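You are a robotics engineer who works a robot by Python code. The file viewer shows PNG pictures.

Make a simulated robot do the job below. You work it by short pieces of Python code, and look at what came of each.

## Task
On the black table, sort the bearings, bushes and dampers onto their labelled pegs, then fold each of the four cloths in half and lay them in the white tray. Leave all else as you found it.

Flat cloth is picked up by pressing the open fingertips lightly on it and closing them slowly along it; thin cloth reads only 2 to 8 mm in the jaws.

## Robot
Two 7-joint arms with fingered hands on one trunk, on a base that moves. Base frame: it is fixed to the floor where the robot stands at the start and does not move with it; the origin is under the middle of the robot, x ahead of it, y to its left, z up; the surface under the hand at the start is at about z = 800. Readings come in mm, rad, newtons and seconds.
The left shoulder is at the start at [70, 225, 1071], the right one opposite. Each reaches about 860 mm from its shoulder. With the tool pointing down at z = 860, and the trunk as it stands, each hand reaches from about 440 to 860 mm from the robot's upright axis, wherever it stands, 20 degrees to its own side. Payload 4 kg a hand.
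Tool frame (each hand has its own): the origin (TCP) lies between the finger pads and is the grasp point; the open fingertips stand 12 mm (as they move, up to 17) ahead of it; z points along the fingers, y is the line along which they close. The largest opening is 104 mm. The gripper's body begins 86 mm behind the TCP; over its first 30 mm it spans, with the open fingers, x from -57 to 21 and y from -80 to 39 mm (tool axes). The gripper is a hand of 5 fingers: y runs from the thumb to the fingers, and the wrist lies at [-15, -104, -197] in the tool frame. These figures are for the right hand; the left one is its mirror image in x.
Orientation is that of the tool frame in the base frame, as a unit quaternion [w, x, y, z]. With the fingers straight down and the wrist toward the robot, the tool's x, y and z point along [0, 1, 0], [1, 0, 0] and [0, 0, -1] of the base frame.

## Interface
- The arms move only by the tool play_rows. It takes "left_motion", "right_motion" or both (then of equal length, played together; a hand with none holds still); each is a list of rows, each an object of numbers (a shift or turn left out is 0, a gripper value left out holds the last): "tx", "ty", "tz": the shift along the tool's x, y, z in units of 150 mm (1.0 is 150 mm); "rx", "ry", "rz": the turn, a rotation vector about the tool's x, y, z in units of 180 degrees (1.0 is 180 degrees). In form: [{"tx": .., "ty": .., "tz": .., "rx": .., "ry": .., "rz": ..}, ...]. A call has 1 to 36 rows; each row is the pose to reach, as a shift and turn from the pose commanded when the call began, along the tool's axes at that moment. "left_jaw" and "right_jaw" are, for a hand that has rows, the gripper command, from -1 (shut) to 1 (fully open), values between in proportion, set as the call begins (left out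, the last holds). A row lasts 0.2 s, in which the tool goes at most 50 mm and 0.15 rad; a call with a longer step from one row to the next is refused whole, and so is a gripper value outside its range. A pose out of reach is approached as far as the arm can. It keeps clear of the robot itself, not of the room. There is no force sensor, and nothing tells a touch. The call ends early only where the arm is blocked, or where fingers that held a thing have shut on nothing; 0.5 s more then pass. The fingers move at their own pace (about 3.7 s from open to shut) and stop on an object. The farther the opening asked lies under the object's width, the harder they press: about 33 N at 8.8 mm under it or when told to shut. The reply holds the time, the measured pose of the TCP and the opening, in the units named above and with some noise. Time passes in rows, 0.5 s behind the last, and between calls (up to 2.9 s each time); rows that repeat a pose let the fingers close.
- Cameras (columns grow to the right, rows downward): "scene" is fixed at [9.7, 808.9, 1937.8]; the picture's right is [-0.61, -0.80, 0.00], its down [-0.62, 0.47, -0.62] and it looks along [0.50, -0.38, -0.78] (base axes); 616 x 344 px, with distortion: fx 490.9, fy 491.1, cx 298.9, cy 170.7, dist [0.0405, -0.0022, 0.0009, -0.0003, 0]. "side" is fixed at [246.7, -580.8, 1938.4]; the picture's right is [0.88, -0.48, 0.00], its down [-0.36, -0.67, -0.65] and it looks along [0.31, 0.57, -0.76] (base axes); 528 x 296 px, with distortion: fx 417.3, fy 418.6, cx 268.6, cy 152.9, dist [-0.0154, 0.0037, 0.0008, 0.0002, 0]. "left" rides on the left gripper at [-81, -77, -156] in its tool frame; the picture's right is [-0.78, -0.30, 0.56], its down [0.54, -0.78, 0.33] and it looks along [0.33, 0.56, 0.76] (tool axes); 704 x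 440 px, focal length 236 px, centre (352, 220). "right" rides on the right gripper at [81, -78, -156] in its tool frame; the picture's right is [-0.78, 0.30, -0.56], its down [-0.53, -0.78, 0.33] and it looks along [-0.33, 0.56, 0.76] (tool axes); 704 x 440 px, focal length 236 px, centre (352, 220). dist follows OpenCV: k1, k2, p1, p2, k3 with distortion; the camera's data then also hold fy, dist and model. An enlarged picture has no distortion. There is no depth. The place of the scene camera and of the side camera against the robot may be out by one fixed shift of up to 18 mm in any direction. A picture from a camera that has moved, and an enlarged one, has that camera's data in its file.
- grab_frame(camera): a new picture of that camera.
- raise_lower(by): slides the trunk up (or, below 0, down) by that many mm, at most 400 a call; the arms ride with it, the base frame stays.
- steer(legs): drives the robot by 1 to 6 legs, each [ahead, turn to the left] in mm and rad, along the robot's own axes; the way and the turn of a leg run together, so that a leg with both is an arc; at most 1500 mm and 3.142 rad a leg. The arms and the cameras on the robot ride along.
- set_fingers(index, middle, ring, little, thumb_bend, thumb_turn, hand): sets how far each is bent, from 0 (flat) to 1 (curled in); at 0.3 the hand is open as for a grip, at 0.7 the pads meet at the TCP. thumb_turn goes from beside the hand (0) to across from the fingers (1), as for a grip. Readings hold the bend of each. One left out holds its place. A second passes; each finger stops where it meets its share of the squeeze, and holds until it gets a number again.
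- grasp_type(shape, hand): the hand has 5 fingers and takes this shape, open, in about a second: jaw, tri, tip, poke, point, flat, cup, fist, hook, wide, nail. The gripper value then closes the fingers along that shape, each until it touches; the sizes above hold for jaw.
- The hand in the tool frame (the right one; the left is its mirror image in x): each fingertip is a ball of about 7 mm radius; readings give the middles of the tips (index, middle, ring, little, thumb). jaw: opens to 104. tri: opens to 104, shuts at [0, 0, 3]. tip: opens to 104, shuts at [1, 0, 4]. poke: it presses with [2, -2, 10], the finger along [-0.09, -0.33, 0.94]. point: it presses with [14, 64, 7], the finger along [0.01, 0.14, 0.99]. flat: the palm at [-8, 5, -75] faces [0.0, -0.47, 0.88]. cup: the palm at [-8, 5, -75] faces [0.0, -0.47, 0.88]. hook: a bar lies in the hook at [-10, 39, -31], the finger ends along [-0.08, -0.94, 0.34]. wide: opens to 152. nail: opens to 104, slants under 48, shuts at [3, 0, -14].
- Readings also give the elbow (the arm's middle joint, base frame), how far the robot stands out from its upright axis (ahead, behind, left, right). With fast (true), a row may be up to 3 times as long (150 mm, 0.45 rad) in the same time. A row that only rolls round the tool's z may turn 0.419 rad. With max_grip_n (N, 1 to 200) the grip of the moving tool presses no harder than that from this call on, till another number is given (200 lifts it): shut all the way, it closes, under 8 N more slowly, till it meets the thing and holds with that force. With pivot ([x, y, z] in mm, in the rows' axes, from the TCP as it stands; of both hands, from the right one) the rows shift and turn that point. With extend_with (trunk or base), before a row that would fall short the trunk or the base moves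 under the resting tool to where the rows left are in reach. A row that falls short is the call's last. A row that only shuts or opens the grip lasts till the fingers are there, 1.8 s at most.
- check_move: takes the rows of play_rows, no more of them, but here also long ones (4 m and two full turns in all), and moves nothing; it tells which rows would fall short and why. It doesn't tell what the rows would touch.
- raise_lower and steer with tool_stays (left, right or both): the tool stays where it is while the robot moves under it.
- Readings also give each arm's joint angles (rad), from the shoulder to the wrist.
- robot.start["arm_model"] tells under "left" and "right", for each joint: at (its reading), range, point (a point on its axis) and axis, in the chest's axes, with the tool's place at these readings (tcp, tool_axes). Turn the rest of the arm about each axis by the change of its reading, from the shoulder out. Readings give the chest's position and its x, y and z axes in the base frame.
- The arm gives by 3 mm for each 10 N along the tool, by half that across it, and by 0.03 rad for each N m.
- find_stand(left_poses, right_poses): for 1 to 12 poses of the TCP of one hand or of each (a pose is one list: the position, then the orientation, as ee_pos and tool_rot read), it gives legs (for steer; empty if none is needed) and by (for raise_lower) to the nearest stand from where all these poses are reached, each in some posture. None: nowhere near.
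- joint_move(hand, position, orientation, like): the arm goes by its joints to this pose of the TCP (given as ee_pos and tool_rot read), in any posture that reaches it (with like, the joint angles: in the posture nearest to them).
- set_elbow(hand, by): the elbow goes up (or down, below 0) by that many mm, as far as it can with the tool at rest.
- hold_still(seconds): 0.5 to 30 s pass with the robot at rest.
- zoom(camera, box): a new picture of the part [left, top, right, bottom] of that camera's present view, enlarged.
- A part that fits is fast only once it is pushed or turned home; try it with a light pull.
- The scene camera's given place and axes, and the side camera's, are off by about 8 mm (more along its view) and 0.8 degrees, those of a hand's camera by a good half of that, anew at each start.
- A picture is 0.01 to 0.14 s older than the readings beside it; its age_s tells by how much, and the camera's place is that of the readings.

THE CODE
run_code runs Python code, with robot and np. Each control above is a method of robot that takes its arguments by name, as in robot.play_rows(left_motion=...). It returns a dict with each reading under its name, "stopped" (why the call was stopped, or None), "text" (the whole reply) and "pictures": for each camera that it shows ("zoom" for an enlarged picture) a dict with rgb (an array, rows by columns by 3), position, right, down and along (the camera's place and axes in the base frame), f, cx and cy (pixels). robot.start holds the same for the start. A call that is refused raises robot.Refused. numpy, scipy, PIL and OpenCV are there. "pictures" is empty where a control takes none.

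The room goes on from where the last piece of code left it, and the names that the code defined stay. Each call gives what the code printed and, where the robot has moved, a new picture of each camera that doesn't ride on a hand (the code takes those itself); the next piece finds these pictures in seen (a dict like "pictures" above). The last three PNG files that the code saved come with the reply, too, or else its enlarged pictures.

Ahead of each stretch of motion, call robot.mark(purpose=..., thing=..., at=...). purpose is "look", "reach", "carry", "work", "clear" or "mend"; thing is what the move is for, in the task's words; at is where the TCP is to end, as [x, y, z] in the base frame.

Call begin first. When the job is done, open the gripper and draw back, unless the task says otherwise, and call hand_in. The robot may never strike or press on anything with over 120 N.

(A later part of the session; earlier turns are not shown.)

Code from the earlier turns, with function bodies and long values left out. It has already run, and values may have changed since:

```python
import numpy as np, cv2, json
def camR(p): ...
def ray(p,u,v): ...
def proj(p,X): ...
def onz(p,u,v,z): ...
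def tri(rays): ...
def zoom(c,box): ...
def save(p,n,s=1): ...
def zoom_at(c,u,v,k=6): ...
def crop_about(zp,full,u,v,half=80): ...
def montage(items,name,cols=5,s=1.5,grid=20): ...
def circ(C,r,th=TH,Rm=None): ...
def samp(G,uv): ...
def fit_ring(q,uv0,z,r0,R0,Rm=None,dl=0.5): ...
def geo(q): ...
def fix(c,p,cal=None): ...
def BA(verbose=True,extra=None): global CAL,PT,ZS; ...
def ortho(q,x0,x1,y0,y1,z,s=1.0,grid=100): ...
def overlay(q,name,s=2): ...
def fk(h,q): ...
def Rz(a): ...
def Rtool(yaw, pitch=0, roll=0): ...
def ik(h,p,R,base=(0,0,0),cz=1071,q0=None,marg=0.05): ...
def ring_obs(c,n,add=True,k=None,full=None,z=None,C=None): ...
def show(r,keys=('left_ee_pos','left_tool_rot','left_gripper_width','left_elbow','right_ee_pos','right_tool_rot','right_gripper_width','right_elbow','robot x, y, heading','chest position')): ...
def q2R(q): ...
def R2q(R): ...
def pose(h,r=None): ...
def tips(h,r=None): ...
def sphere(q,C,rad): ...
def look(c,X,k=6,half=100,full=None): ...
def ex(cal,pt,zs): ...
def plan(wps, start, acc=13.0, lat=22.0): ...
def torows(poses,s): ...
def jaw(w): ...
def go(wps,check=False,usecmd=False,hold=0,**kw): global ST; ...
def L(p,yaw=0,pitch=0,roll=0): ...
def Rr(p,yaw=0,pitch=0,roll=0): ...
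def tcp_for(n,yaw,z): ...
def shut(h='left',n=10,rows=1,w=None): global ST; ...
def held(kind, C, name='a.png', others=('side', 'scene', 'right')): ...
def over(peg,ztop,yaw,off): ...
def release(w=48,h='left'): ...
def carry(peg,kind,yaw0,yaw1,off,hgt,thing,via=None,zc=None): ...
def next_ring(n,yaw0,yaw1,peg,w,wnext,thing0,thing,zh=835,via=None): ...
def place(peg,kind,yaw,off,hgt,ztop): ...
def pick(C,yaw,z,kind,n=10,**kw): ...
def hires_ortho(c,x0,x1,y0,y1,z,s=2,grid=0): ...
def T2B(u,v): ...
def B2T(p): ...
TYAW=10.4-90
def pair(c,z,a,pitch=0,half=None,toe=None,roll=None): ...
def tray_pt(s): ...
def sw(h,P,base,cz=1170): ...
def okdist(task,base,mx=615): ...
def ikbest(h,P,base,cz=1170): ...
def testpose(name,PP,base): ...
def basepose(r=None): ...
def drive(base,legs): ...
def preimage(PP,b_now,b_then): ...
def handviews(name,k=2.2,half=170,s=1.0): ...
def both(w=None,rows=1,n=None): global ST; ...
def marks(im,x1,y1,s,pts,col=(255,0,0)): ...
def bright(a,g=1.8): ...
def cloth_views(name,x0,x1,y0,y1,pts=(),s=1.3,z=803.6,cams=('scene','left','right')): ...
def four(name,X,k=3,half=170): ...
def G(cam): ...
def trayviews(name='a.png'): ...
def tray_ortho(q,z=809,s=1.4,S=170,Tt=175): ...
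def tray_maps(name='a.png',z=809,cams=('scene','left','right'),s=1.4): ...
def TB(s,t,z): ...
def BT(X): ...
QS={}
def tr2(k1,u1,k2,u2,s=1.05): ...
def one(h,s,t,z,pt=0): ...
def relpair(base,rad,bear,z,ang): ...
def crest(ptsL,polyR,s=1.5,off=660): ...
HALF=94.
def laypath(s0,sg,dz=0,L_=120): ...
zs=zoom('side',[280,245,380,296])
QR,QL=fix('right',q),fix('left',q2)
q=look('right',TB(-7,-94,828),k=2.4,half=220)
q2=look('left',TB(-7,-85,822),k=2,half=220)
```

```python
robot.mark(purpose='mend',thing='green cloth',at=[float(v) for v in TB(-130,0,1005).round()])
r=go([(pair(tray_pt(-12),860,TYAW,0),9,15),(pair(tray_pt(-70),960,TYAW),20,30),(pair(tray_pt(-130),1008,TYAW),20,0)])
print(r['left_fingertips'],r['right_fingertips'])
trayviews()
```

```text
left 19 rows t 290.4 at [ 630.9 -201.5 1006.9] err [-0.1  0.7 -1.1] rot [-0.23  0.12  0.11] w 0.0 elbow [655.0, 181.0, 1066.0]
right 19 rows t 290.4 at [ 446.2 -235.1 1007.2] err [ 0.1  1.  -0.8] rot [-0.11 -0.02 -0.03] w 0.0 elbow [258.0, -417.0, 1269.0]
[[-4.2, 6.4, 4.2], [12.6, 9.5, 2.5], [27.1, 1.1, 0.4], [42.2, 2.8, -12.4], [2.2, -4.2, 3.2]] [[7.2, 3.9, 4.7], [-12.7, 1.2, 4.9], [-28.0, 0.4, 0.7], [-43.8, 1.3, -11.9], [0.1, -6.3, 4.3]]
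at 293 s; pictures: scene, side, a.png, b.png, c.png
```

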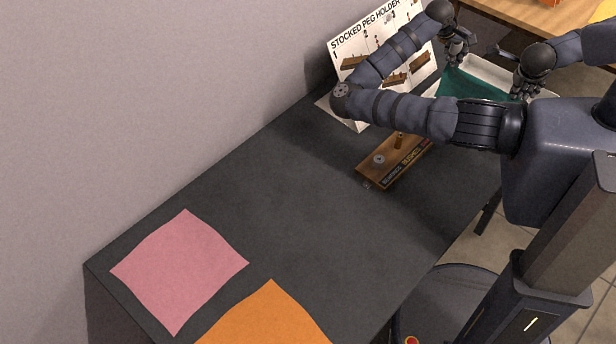

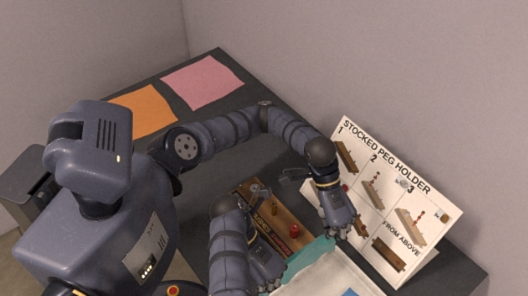

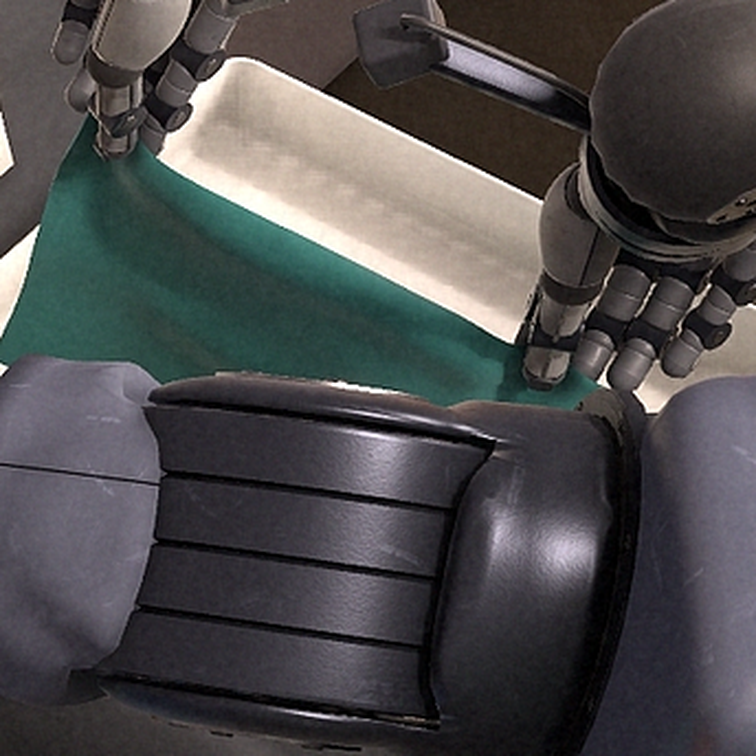

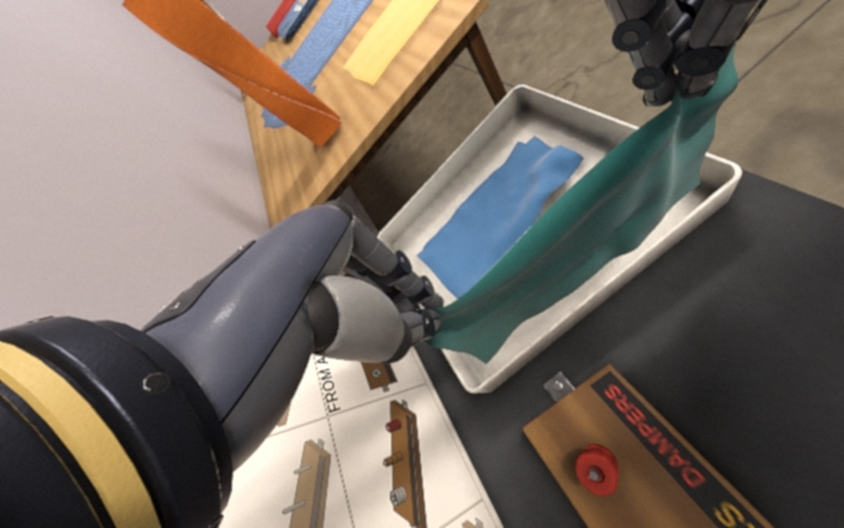

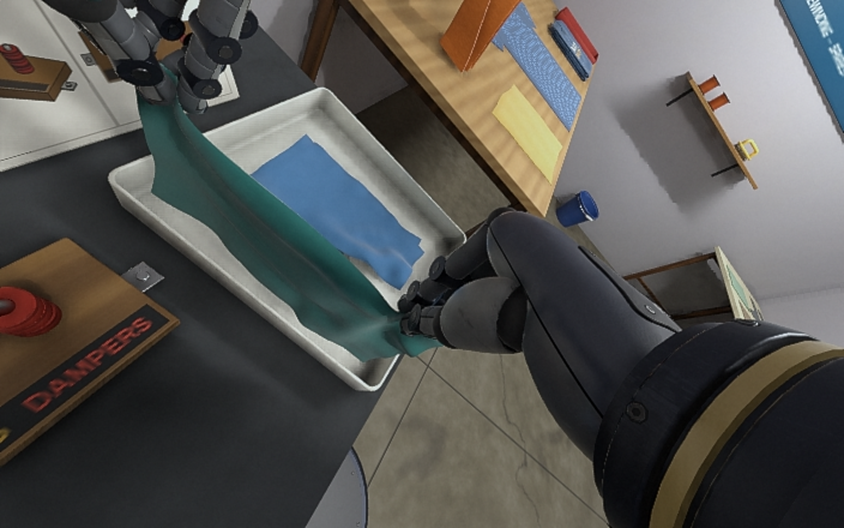

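```python
gl,gr=G('left'),G('right'); cm=BT((pose('left')[0]+pose('right')[0])/2)
for n,ul,ur in[('NL',(487,363),(151,191)),('NR',(700,184),(364,361))]:
    X,e=tri([ray(gl,*(np.array(ul)/1.2)),ray(gr,*(np.array(ur)/1.2))]); print(n,(BT(X)-cm).round(1),np.round(e,1))
robot.mark(purpose='carry',thing='green cloth',at=[562,-347,830])
W=[(pair(tray_pt(s),z,TYAW,pt),v,15) for s,z,pt,v in[(-158,995,0,16),(-158,952,0,16),(-125,920,-2,16),(-80,896,-6,16),(-35,863,-11,14),(-2,831,-15,9)]]
go(W,check=True)
r=go(W)
tray_maps(z=812)
save(robot.grab_frame(camera='left')['pictures']['left'],'b.png',1.2)
save(robot.grab_frame(camera='right')['pictures']['right'],'c.png',1.2)
```

```text
NL [  -9.4  118.4 -130.6] [0.9 0.9]
NR [  -5.6 -122.4 -135.8] [2.2 2.2]
20 rows: every row is in reach
left fingertips at the last pose, as now bent (base frame): [[649.0, -333.0, 825.0], [666.0, -337.0, 825.0], [682.0, -330.0, 829.0], [696.0, -335.0, 840.0], [656.0, -323.0, 829.0]]
right fingertips at the last pose, as now bent (base frame): [[477.0, -362.0, 826.0], [457.0, -367.0, 825.0], [443.0, -373.0, 829.0], [430.0, -384.0, 840.0], [466.0, -356.0, 829.0]]
left 20 rows t 297.1 at [ 654.3 -328.3  831.7] err [ 0.2 -0.2  0.7] rot [-0.01 -0.25 -0.17] w 0.0 elbow [632.0, 25.0, 996.0]
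right 20 rows t 297.1 at [ 469.4 -362.6  830.7] err [ 0.2 -0.6 -0.3] rot [ 0.03 -0.45 -0.25] w 0.0 elbow [178.0, -499.0, 1124.0]
at 297 s; pictures: scene, side, a.png, b.png, c.png
```

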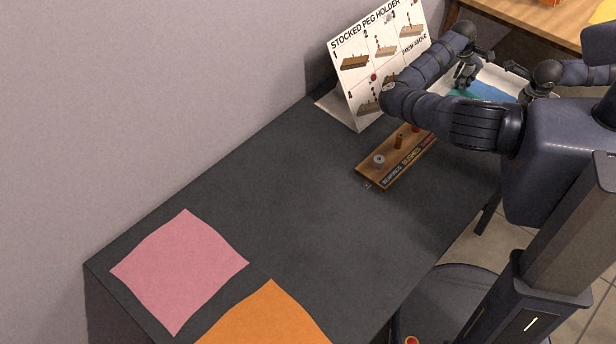

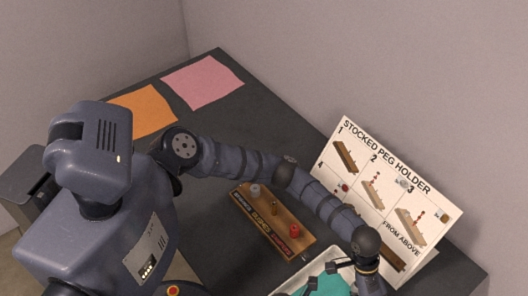

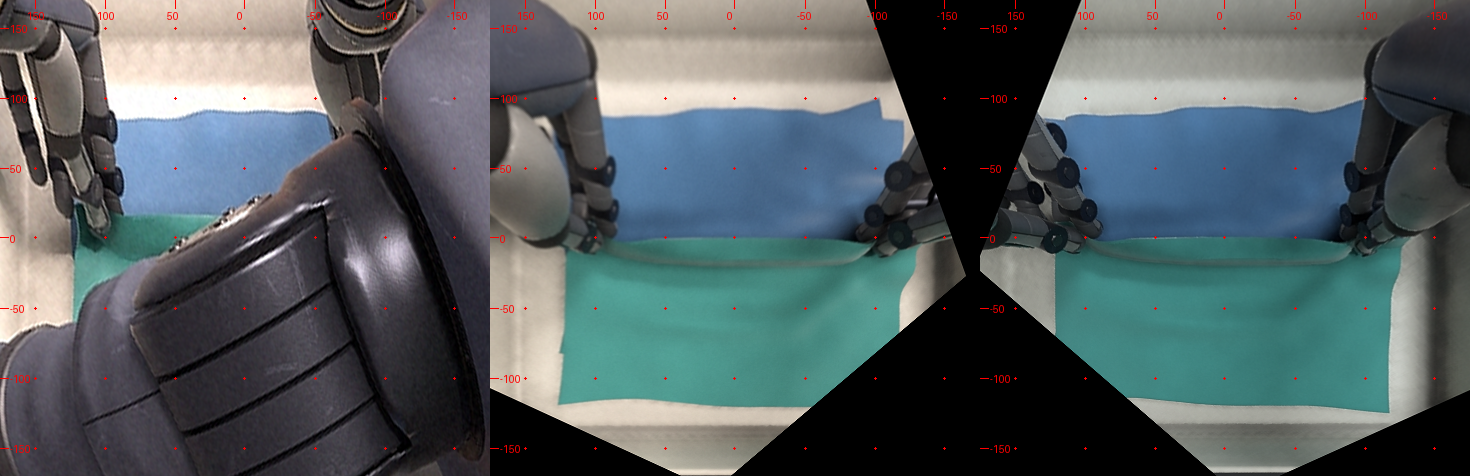

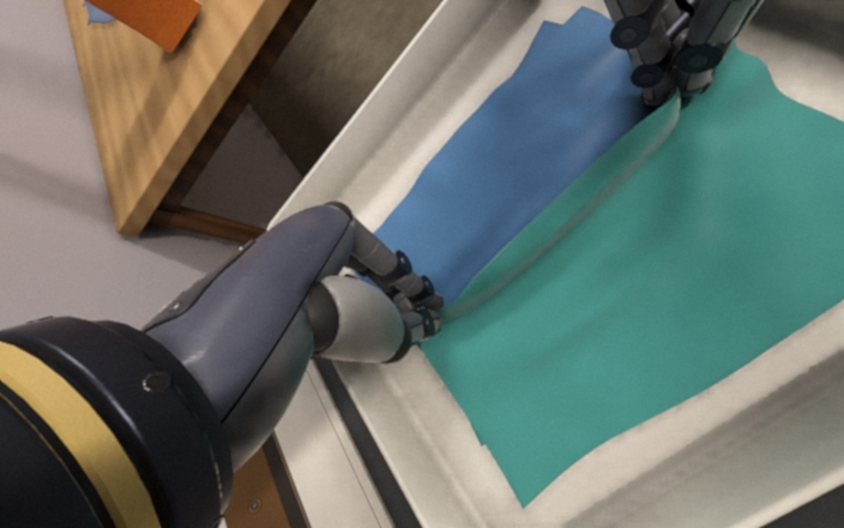

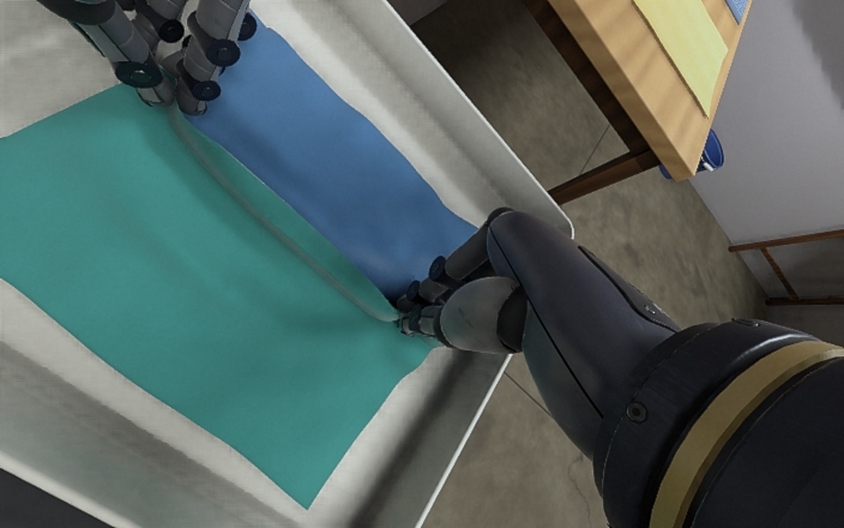

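```python
r=go([(pair(tray_pt(17),832,TYAW,-20),6,0)])
tray_maps('b.png',z=812)
robot.mark(purpose='clear',thing='green cloth',at=[float(v) for v in TB(50,0,900).round()])
r=both(26,rows=1)
tray_maps(z=812)
handviews('c.png',k=2.3)
```

```text
left 5 rows t 298.6 at [ 657.2 -346.7  831.4] err [-0.3  0.1 -0.6] rot [-0.16  0.06 -0.13] w 0.0 elbow [627.0, -13.0, 1007.0]
right 5 rows t 298.6 at [ 472.2 -380.7  832. ] err [-0.4 -0.   0. ] rot [ 0.05 -0.07  0.07] w 0.0 elbow [166.0, -505.0, 1125.0]
t 299.8 None [(27.0, [657.5, -346.5, 831.3]), (26.7, [472.4, -380.3, 832.0])]
at 300 s; pictures: scene, side, b.png, a.png, c.png
```

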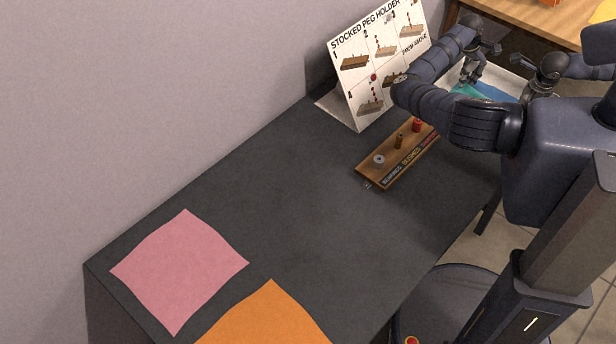

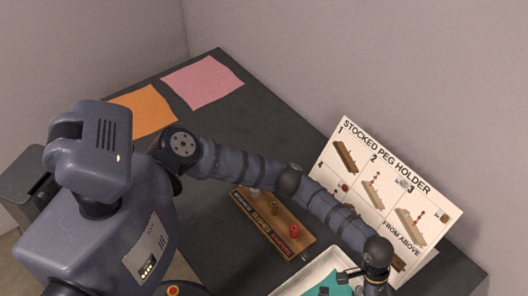

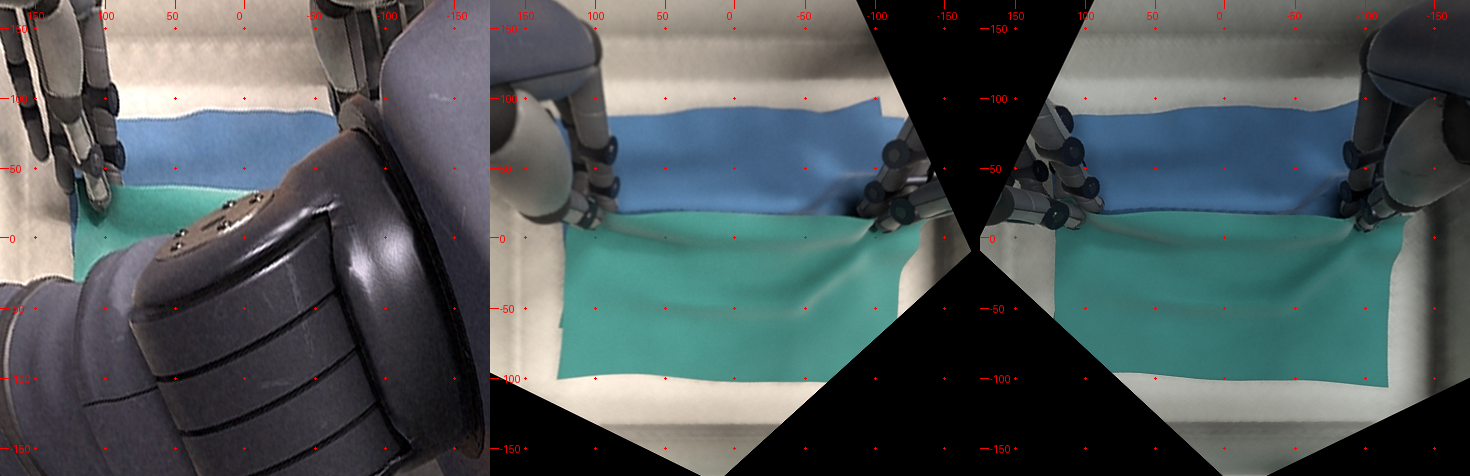

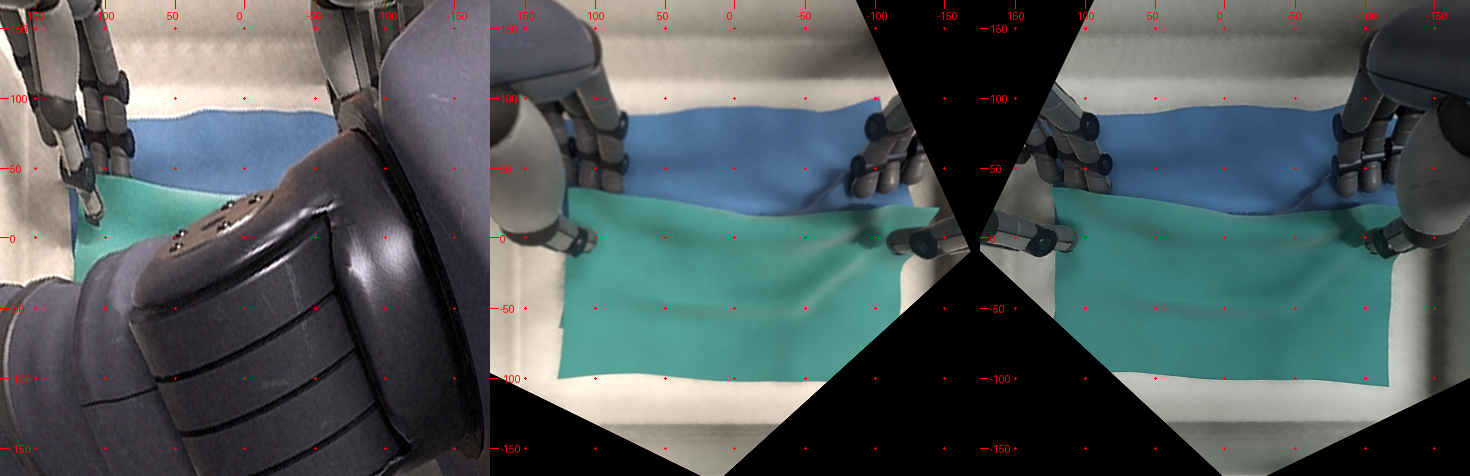

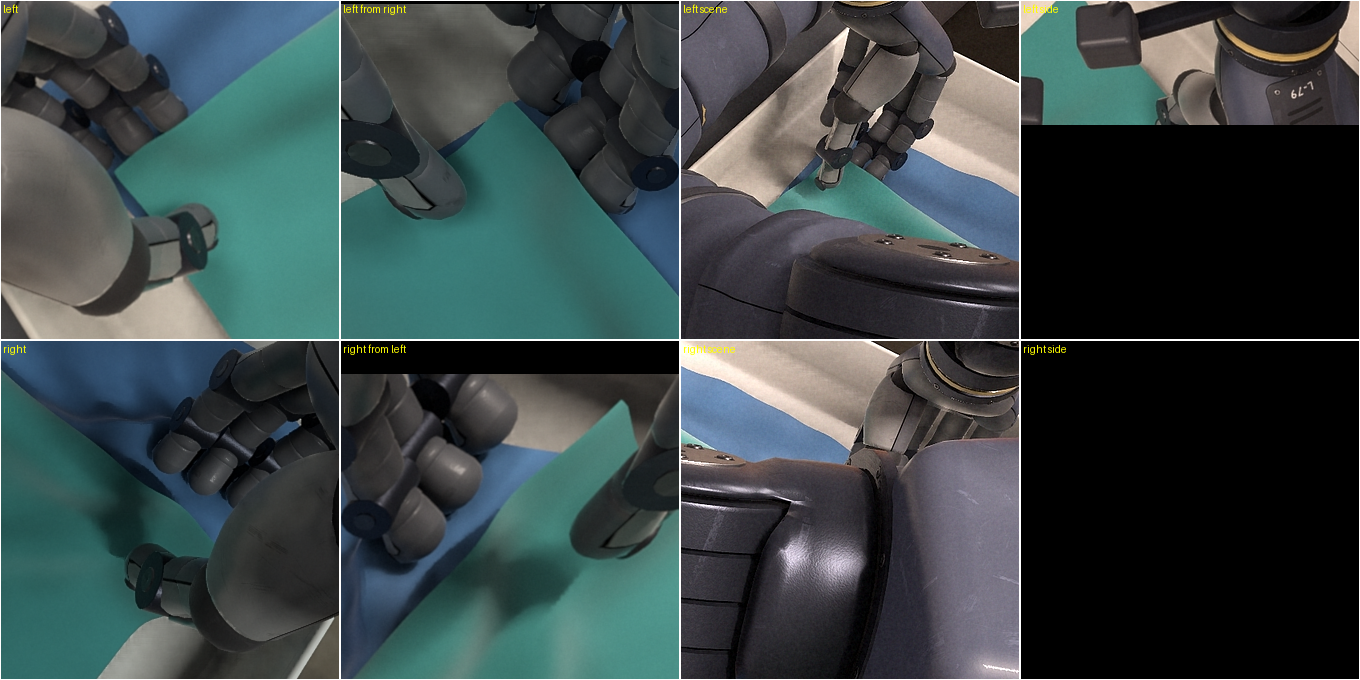

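```python
robot.mark(purpose='work',thing='green cloth',at=[float(v) for v in TB(-48,0,823).round()])
W=[(pair(tray_pt(14),862,TYAW,-15),16,14),(pair(tray_pt(-79),856,TYAW,-10),24,14),(pair(tray_pt(-79),822.3,TYAW,-10),9,1),(pair(tray_pt(-58),822.3,TYAW,-10),6,3),(pair(tray_pt(-46),824,TYAW,-10),6,0)]
r=go(W)
print([BT(t).round(1) for t in tips('left')[[0,1,4]]],[BT(t).round(1) for t in tips('right')[[0,1,4]]])
tray_maps(z=810)
save(robot.grab_frame(camera='left')['pictures']['left'],'b.png',1.2)
save(robot.grab_frame(camera='right')['pictures']['right'],'c.png',1.2)
```

```text
left 16 rows t 303.5 at [ 645.7 -285.4  824.9] err [-0.5 -0.6  0.9] rot [0.64 0.09 0.33] w 26.7 elbow [631.0, 85.0, 986.0]
right 16 rows t 303.5 at [ 461.4 -318.9  824.8] err [ 0.2 -0.2  0.8] rot [ 0.27  0.32 -0.03] w 26.4 elbow [209.0, -479.0, 1124.0]
[array([-28.4,  83.6, 817.7]), array([-24. ,  99.8, 816.7]), array([-66.1,  97.6, 826.1])] [array([-28.4, -84. , 817.3]), array([ -24.7, -100.6,  816.3]), array([-66.5, -98.2, 825. ])]
at 303 s; pictures: scene, side, a.png, b.png, c.png
```

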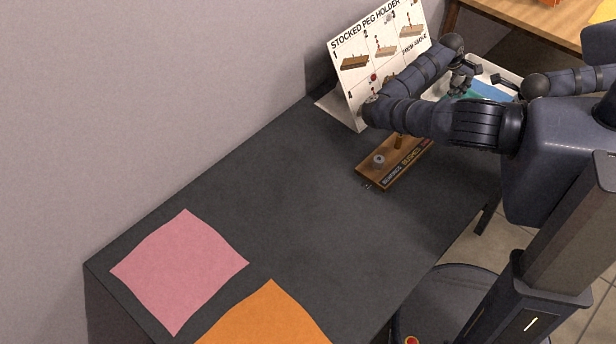

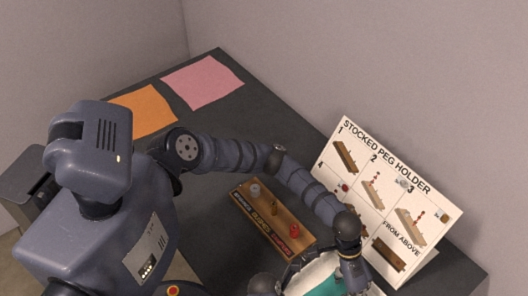

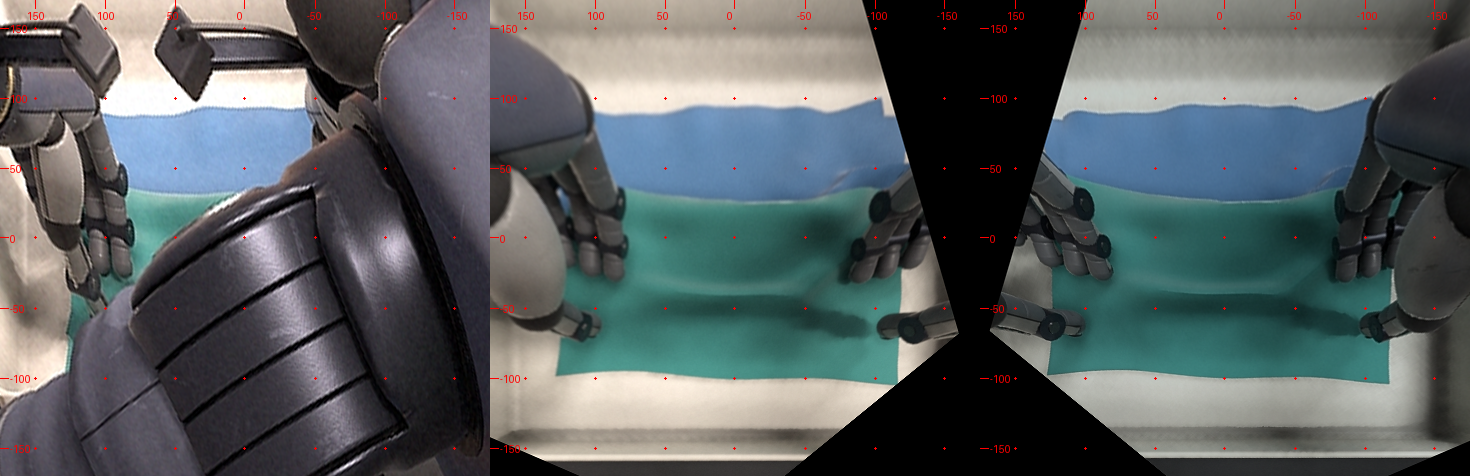

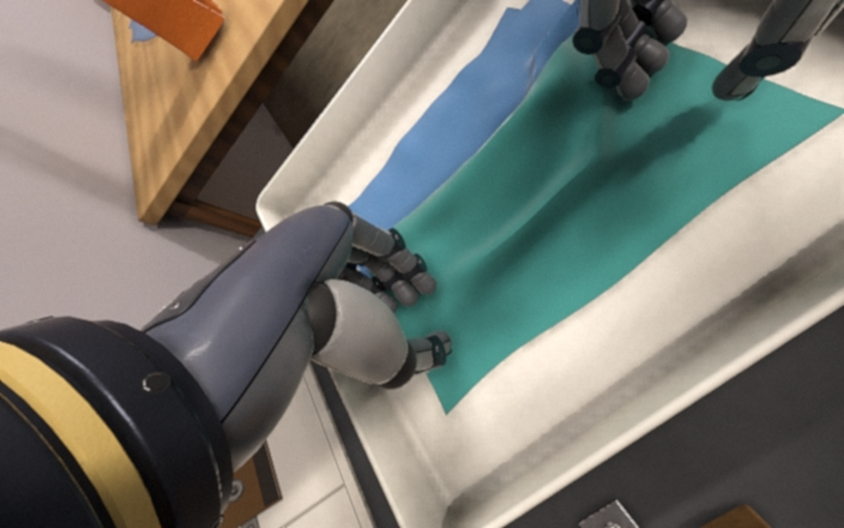

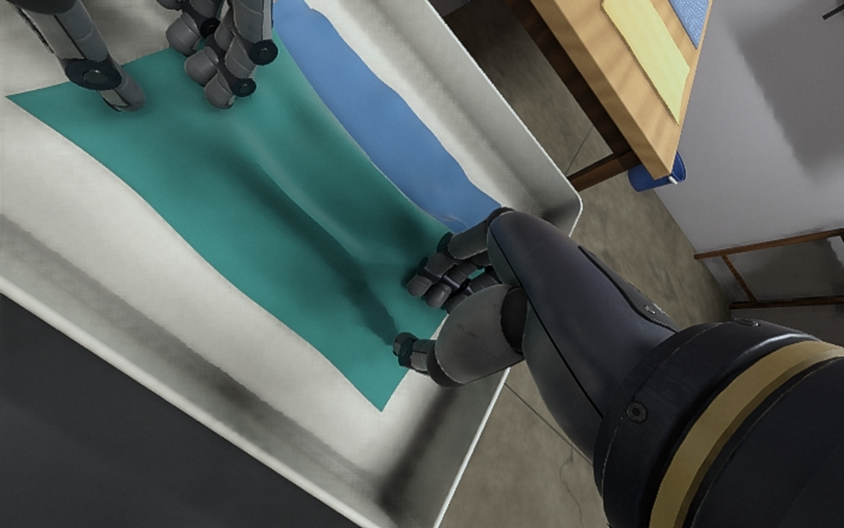

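```python
robot.mark(purpose='mend',thing='green cloth',at=[float(v) for v in TB(-48,0,821).round()])
r=go([(pair(tray_pt(-48),846,TYAW,-10),12,10),(pair(tray_pt(-76),846,TYAW,-10),12,0)])
its=[]
for cam,X in(('left',TB(-65,122,808)),('right',TB(-65,122,808)),('side',TB(-65,122,808)),('right',TB(-65,-118,808)),('left',TB(-65,-118,808)),('side',TB(-65,-118,808))):
    q=look(cam,X,k=2.5 if cam!='side' else 6,half=148); q['rgb']=bright(q['rgb'],1.3); its.append((cam,q))
montage(its,'b.png',cols=3,s=1.55)
tray_maps(z=810)
```

```text
left 5 rows t 304.9 at [ 640.8 -254.1  845.5] err [ 0.1  1.2 -0.5] rot [-0.06 -0.08 -0.25] w 26.7 elbow [637.0, 119.0, 998.0]
right 5 rows t 304.9 at [ 455.9 -289.   845.2] err [ 0.1  0.2 -0.8] rot [-0.13  0.   -0.05] w 26.4 elbow [222.0, -470.0, 1132.0]
at 305 s; pictures: scene, side, b.png, a.png
```

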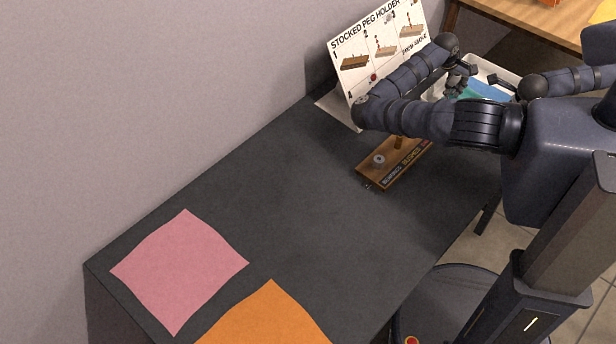

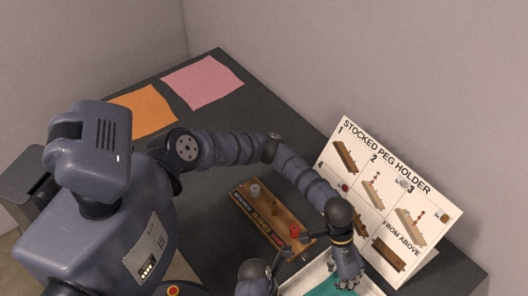

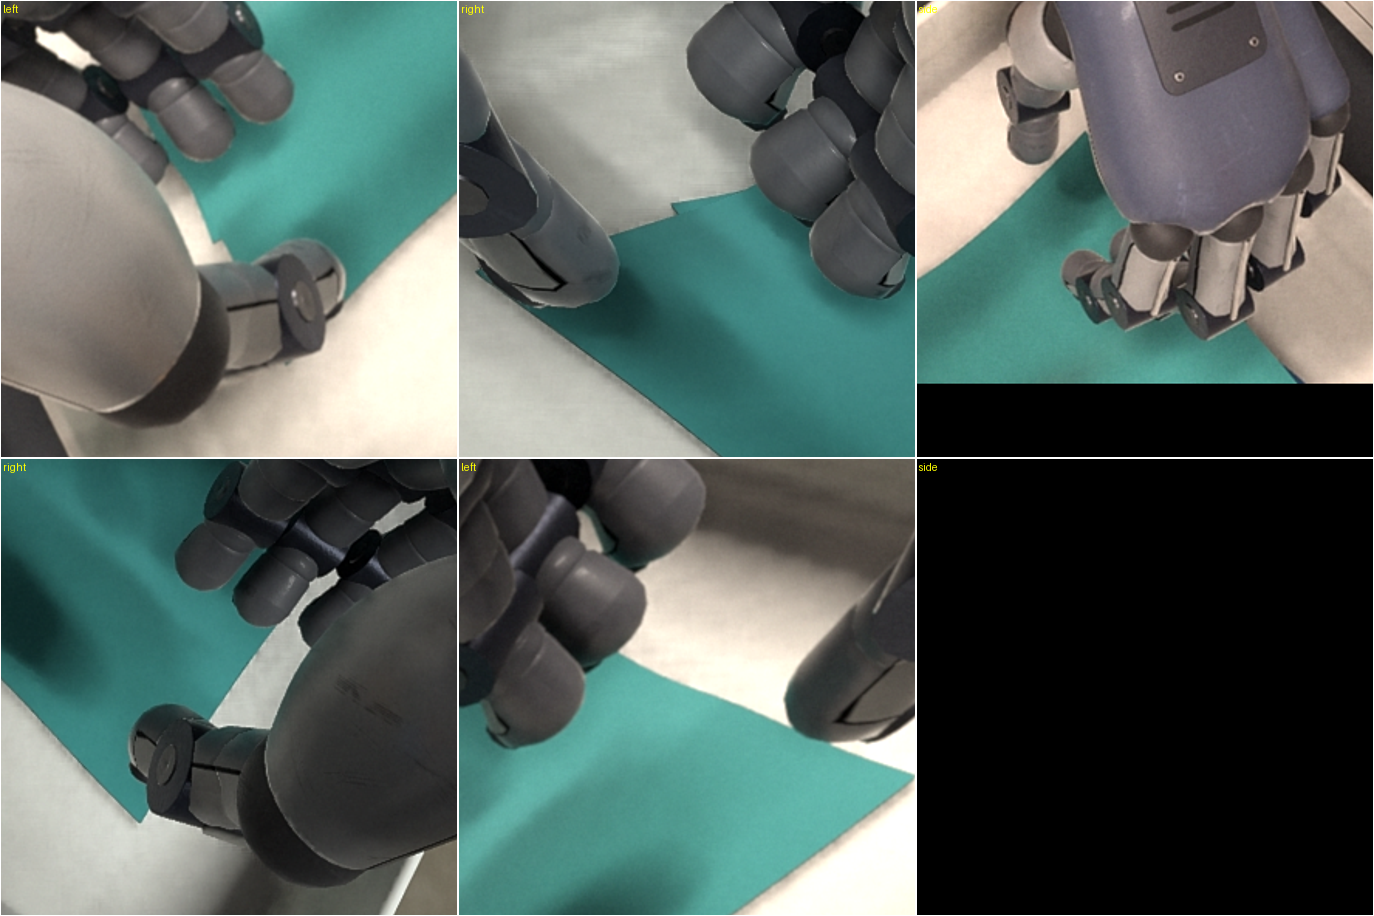

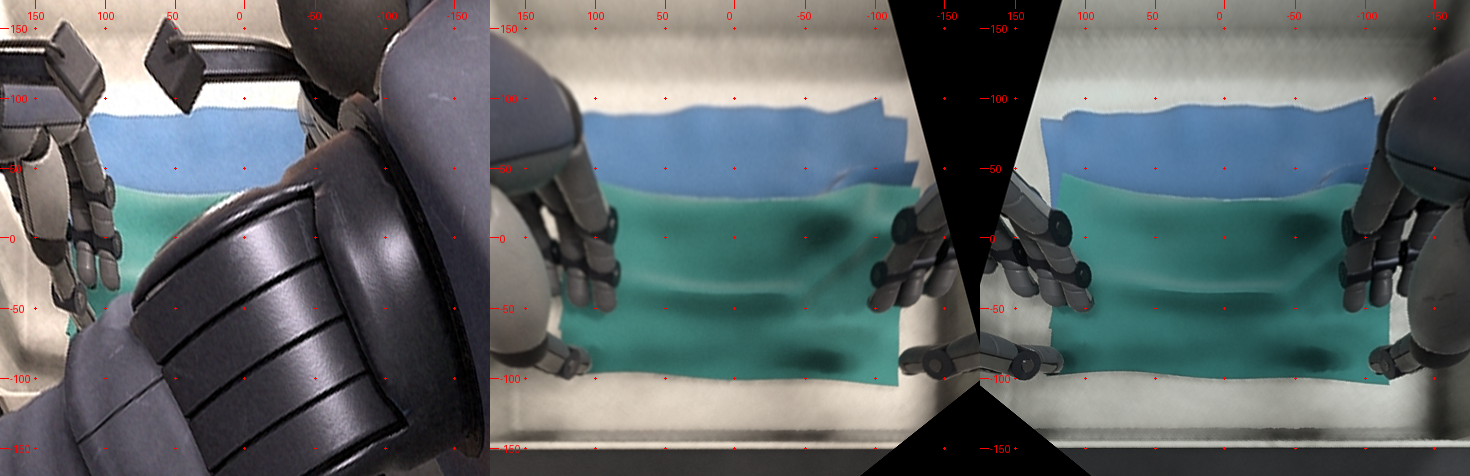

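```python
r=go([(pair(tray_pt(-78),820.0,TYAW,-10),8,0)])
print([BT(t).round(1) for t in tips('left')[[0,1,4]]],[BT(t).round(1) for t in tips('right')[[0,1,4]]])
r=go([(pair(tray_pt(-50),820.3,TYAW,-10),5,0)],usecmd=True)
print([BT(t).round(1) for t in tips('left')[[0,1,4]]],[BT(t).round(1) for t in tips('right')[[0,1,4]]])
tray_maps(z=810)
save(robot.grab_frame(camera='left')['pictures']['left'],'b.png',1.2)
save(robot.grab_frame(camera='right')['pictures']['right'],'c.png',1.2)
```

```text
left 4 rows t 306.1 at [ 640.1 -253.8  821.2] err [-0.3 -0.5  1.2] rot [-0.17 -0.12  0.21] w 26.7 elbow [632.0, 122.0, 990.0]
right 4 rows t 306.1 at [ 455.6 -287.5  821.3] err [ 0.1 -0.2  1.3] rot [-0.13  0.   -0.05] w 26.4 elbow [224.0, -467.0, 1117.0]
[array([-60.4,  83.8, 814.3]), array([-55.9, 100. , 813.3]), array([-98.2,  97.8, 822.1])] [array([-60.3, -84. , 814. ]), array([ -56.6, -100.6,  813. ]), array([-98.5, -98.2, 821.4])]
left 6 rows t 307.8 at [ 645.  -280.9  821.6] err [-0.4 -0.   1.3] rot [-0.16 -0.02  0.34] w 27.0 elbow [631.0, 93.0, 986.0]
right 6 rows t 307.8 at [ 459.9 -315.1  821.6] err [-0.6 -0.3  1.3] rot [ 0.   -0.09 -0.06] w 26.7 elbow [209.0, -478.0, 1120.0]
[array([-31.3,  81.6, 814.6]), array([-30.2, 100.5, 814.9]), array([-70.7,  97.7, 822.5])] [array([-33. , -84.8, 814.7]), array([ -28.7, -101.4,  813.2]), array([-70.6, -99. , 821.7])]
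at 309 s; pictures: scene, side, a.png, b.png, c.png
```

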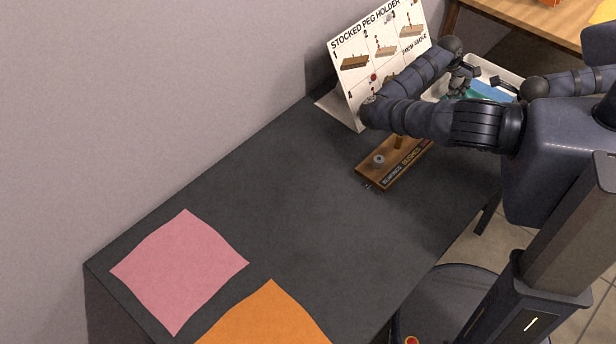

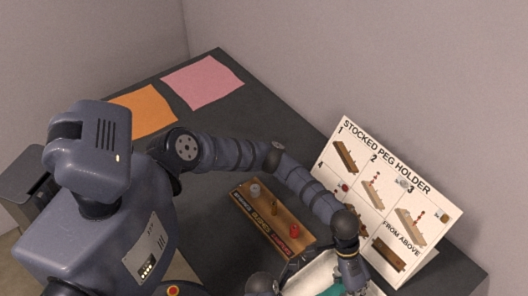

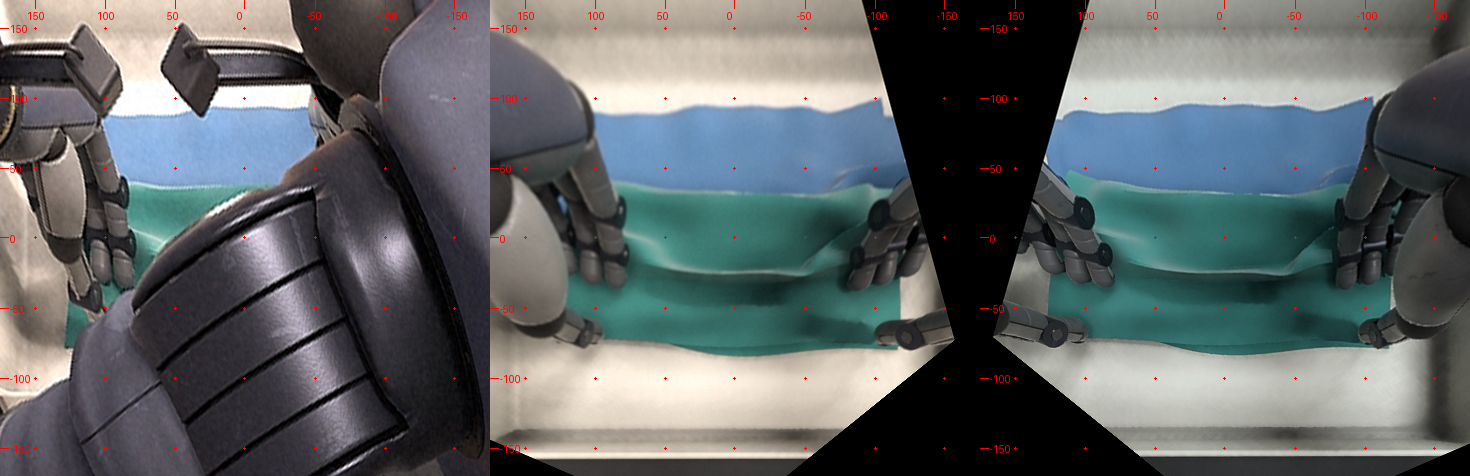

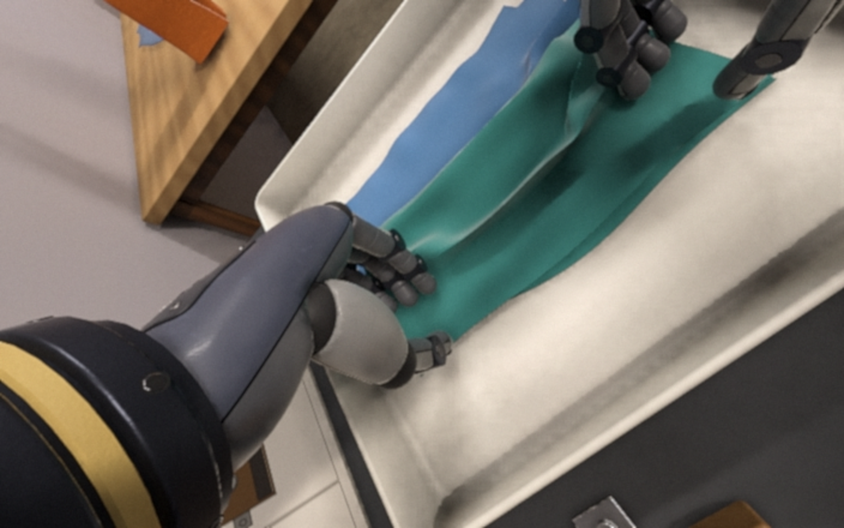

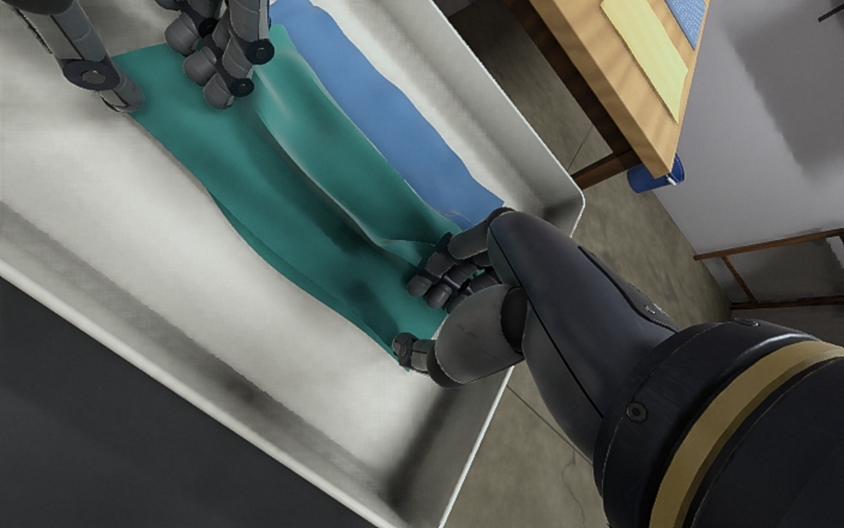

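```python
def two(s,zl,zr,pt): return {**one('left',s,HALF,zl,pt),**one('right',s,-HALF,zr,pt)}
r=go([(two(-47,826,827,-10),6,2),(two(-15,829,833,-10),9,8),(two(28,831,837,-8),10,8),(two(34,890,890,0),20,0)],usecmd=True)
tray_maps(z=812)
save(robot.grab_frame(camera='left')['pictures']['left'],'b.png',1.2)
save(robot.grab_frame(camera='right')['pictures']['right'],'c.png',1.2)
```

```text
left 13 rows t 311.9 at [ 661.6 -363.6  890.8] err [ 1.  -0.1  0.8] rot [-0.11  0.35  0.22] w 25.4 elbow [635.0, 35.0, 998.0]
right 13 rows t 311.9 at [ 475.8 -397.3  890.8] err [0.1 0.1 0.8] rot [-0.11 -0.02 -0.03] w 26.4 elbow [190.0, -495.1, 1174.0]
at 312 s; pictures: scene, side, a.png, b.png, c.png
```

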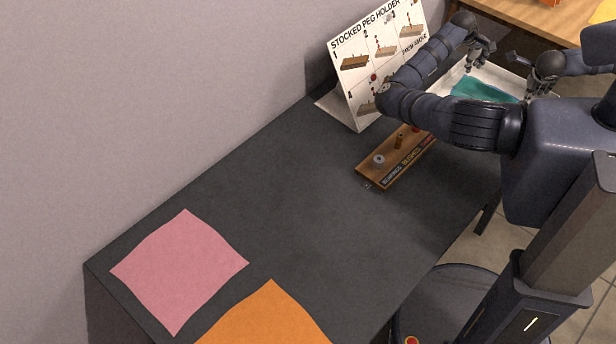

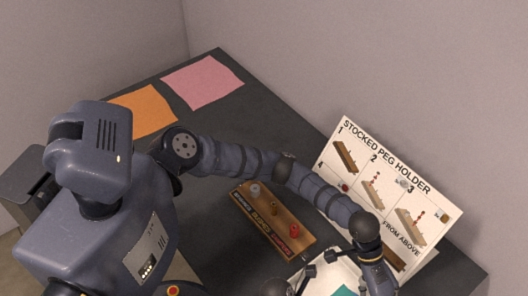

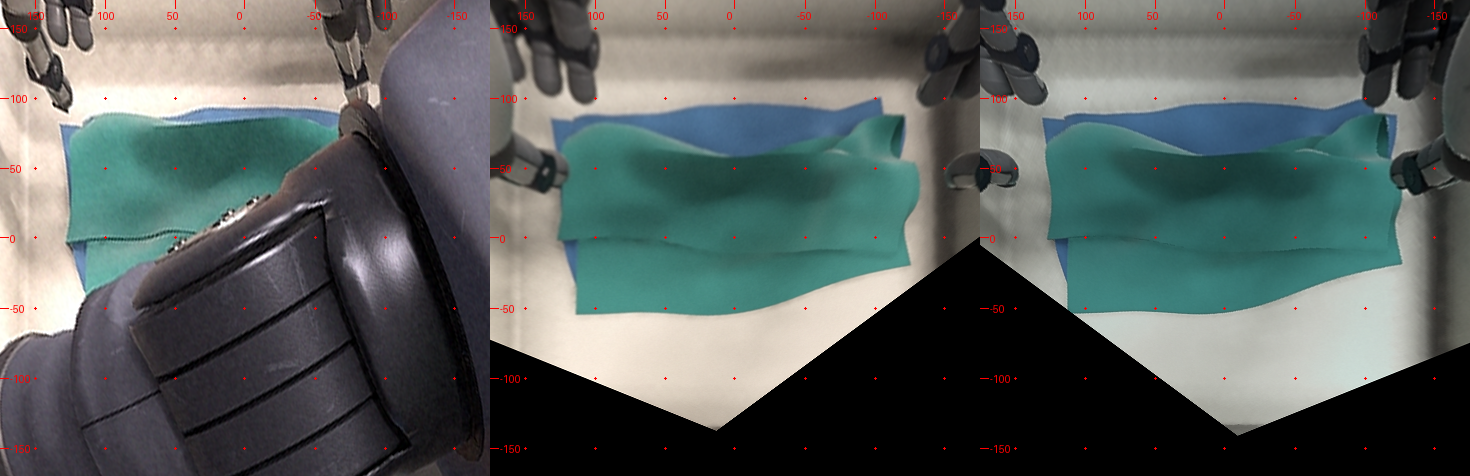

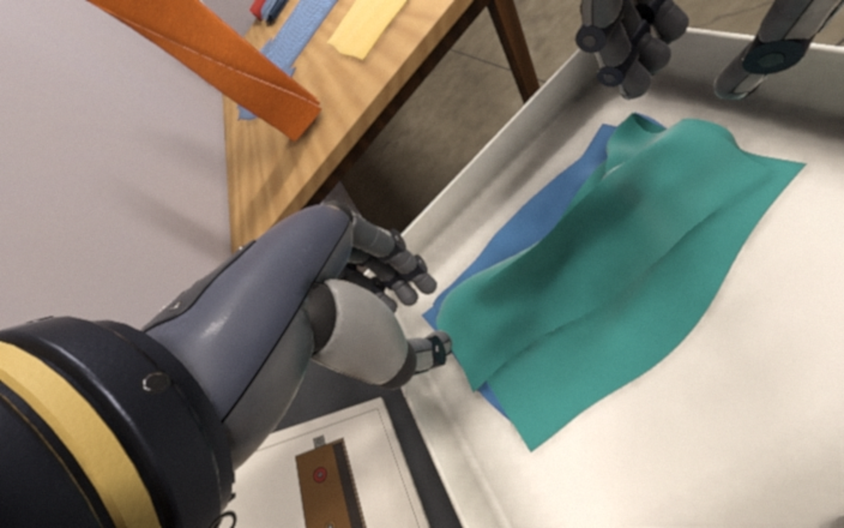

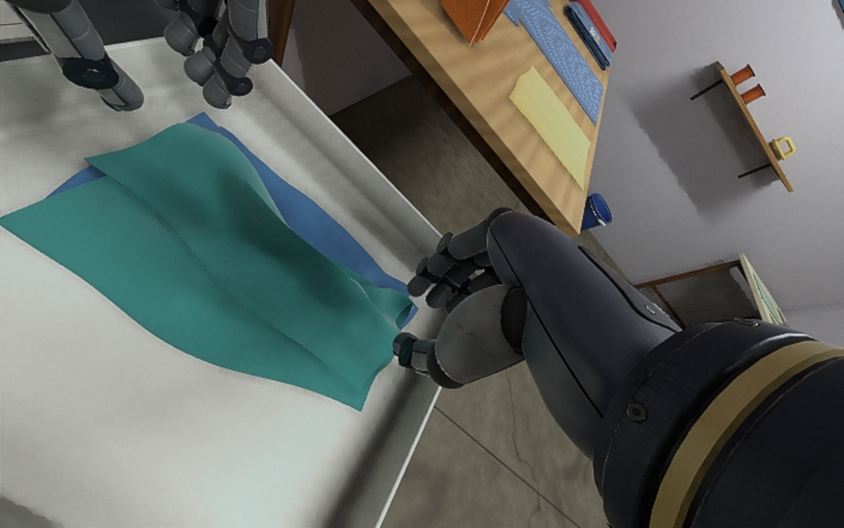

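```python
its=[]
for nm,X in(('R',TB(40,-105,822)),('L',TB(30,105,820))):
    for cam in('left','right'):
        q=look(cam,X,k=1.9,half=220); QS[nm,cam]=q; q['rgb']=bright(q['rgb'],1.3); its.append((nm+' '+cam,q))
montage(its[:2],'a.png',cols=2,s=1.6); montage(its[2:],'b.png',cols=2,s=1.6)
save(zoom('scene',[435,60,525,115]),'c.png',2)
```

```text
at 312 s; pictures: a.png, b.png, c.png
```

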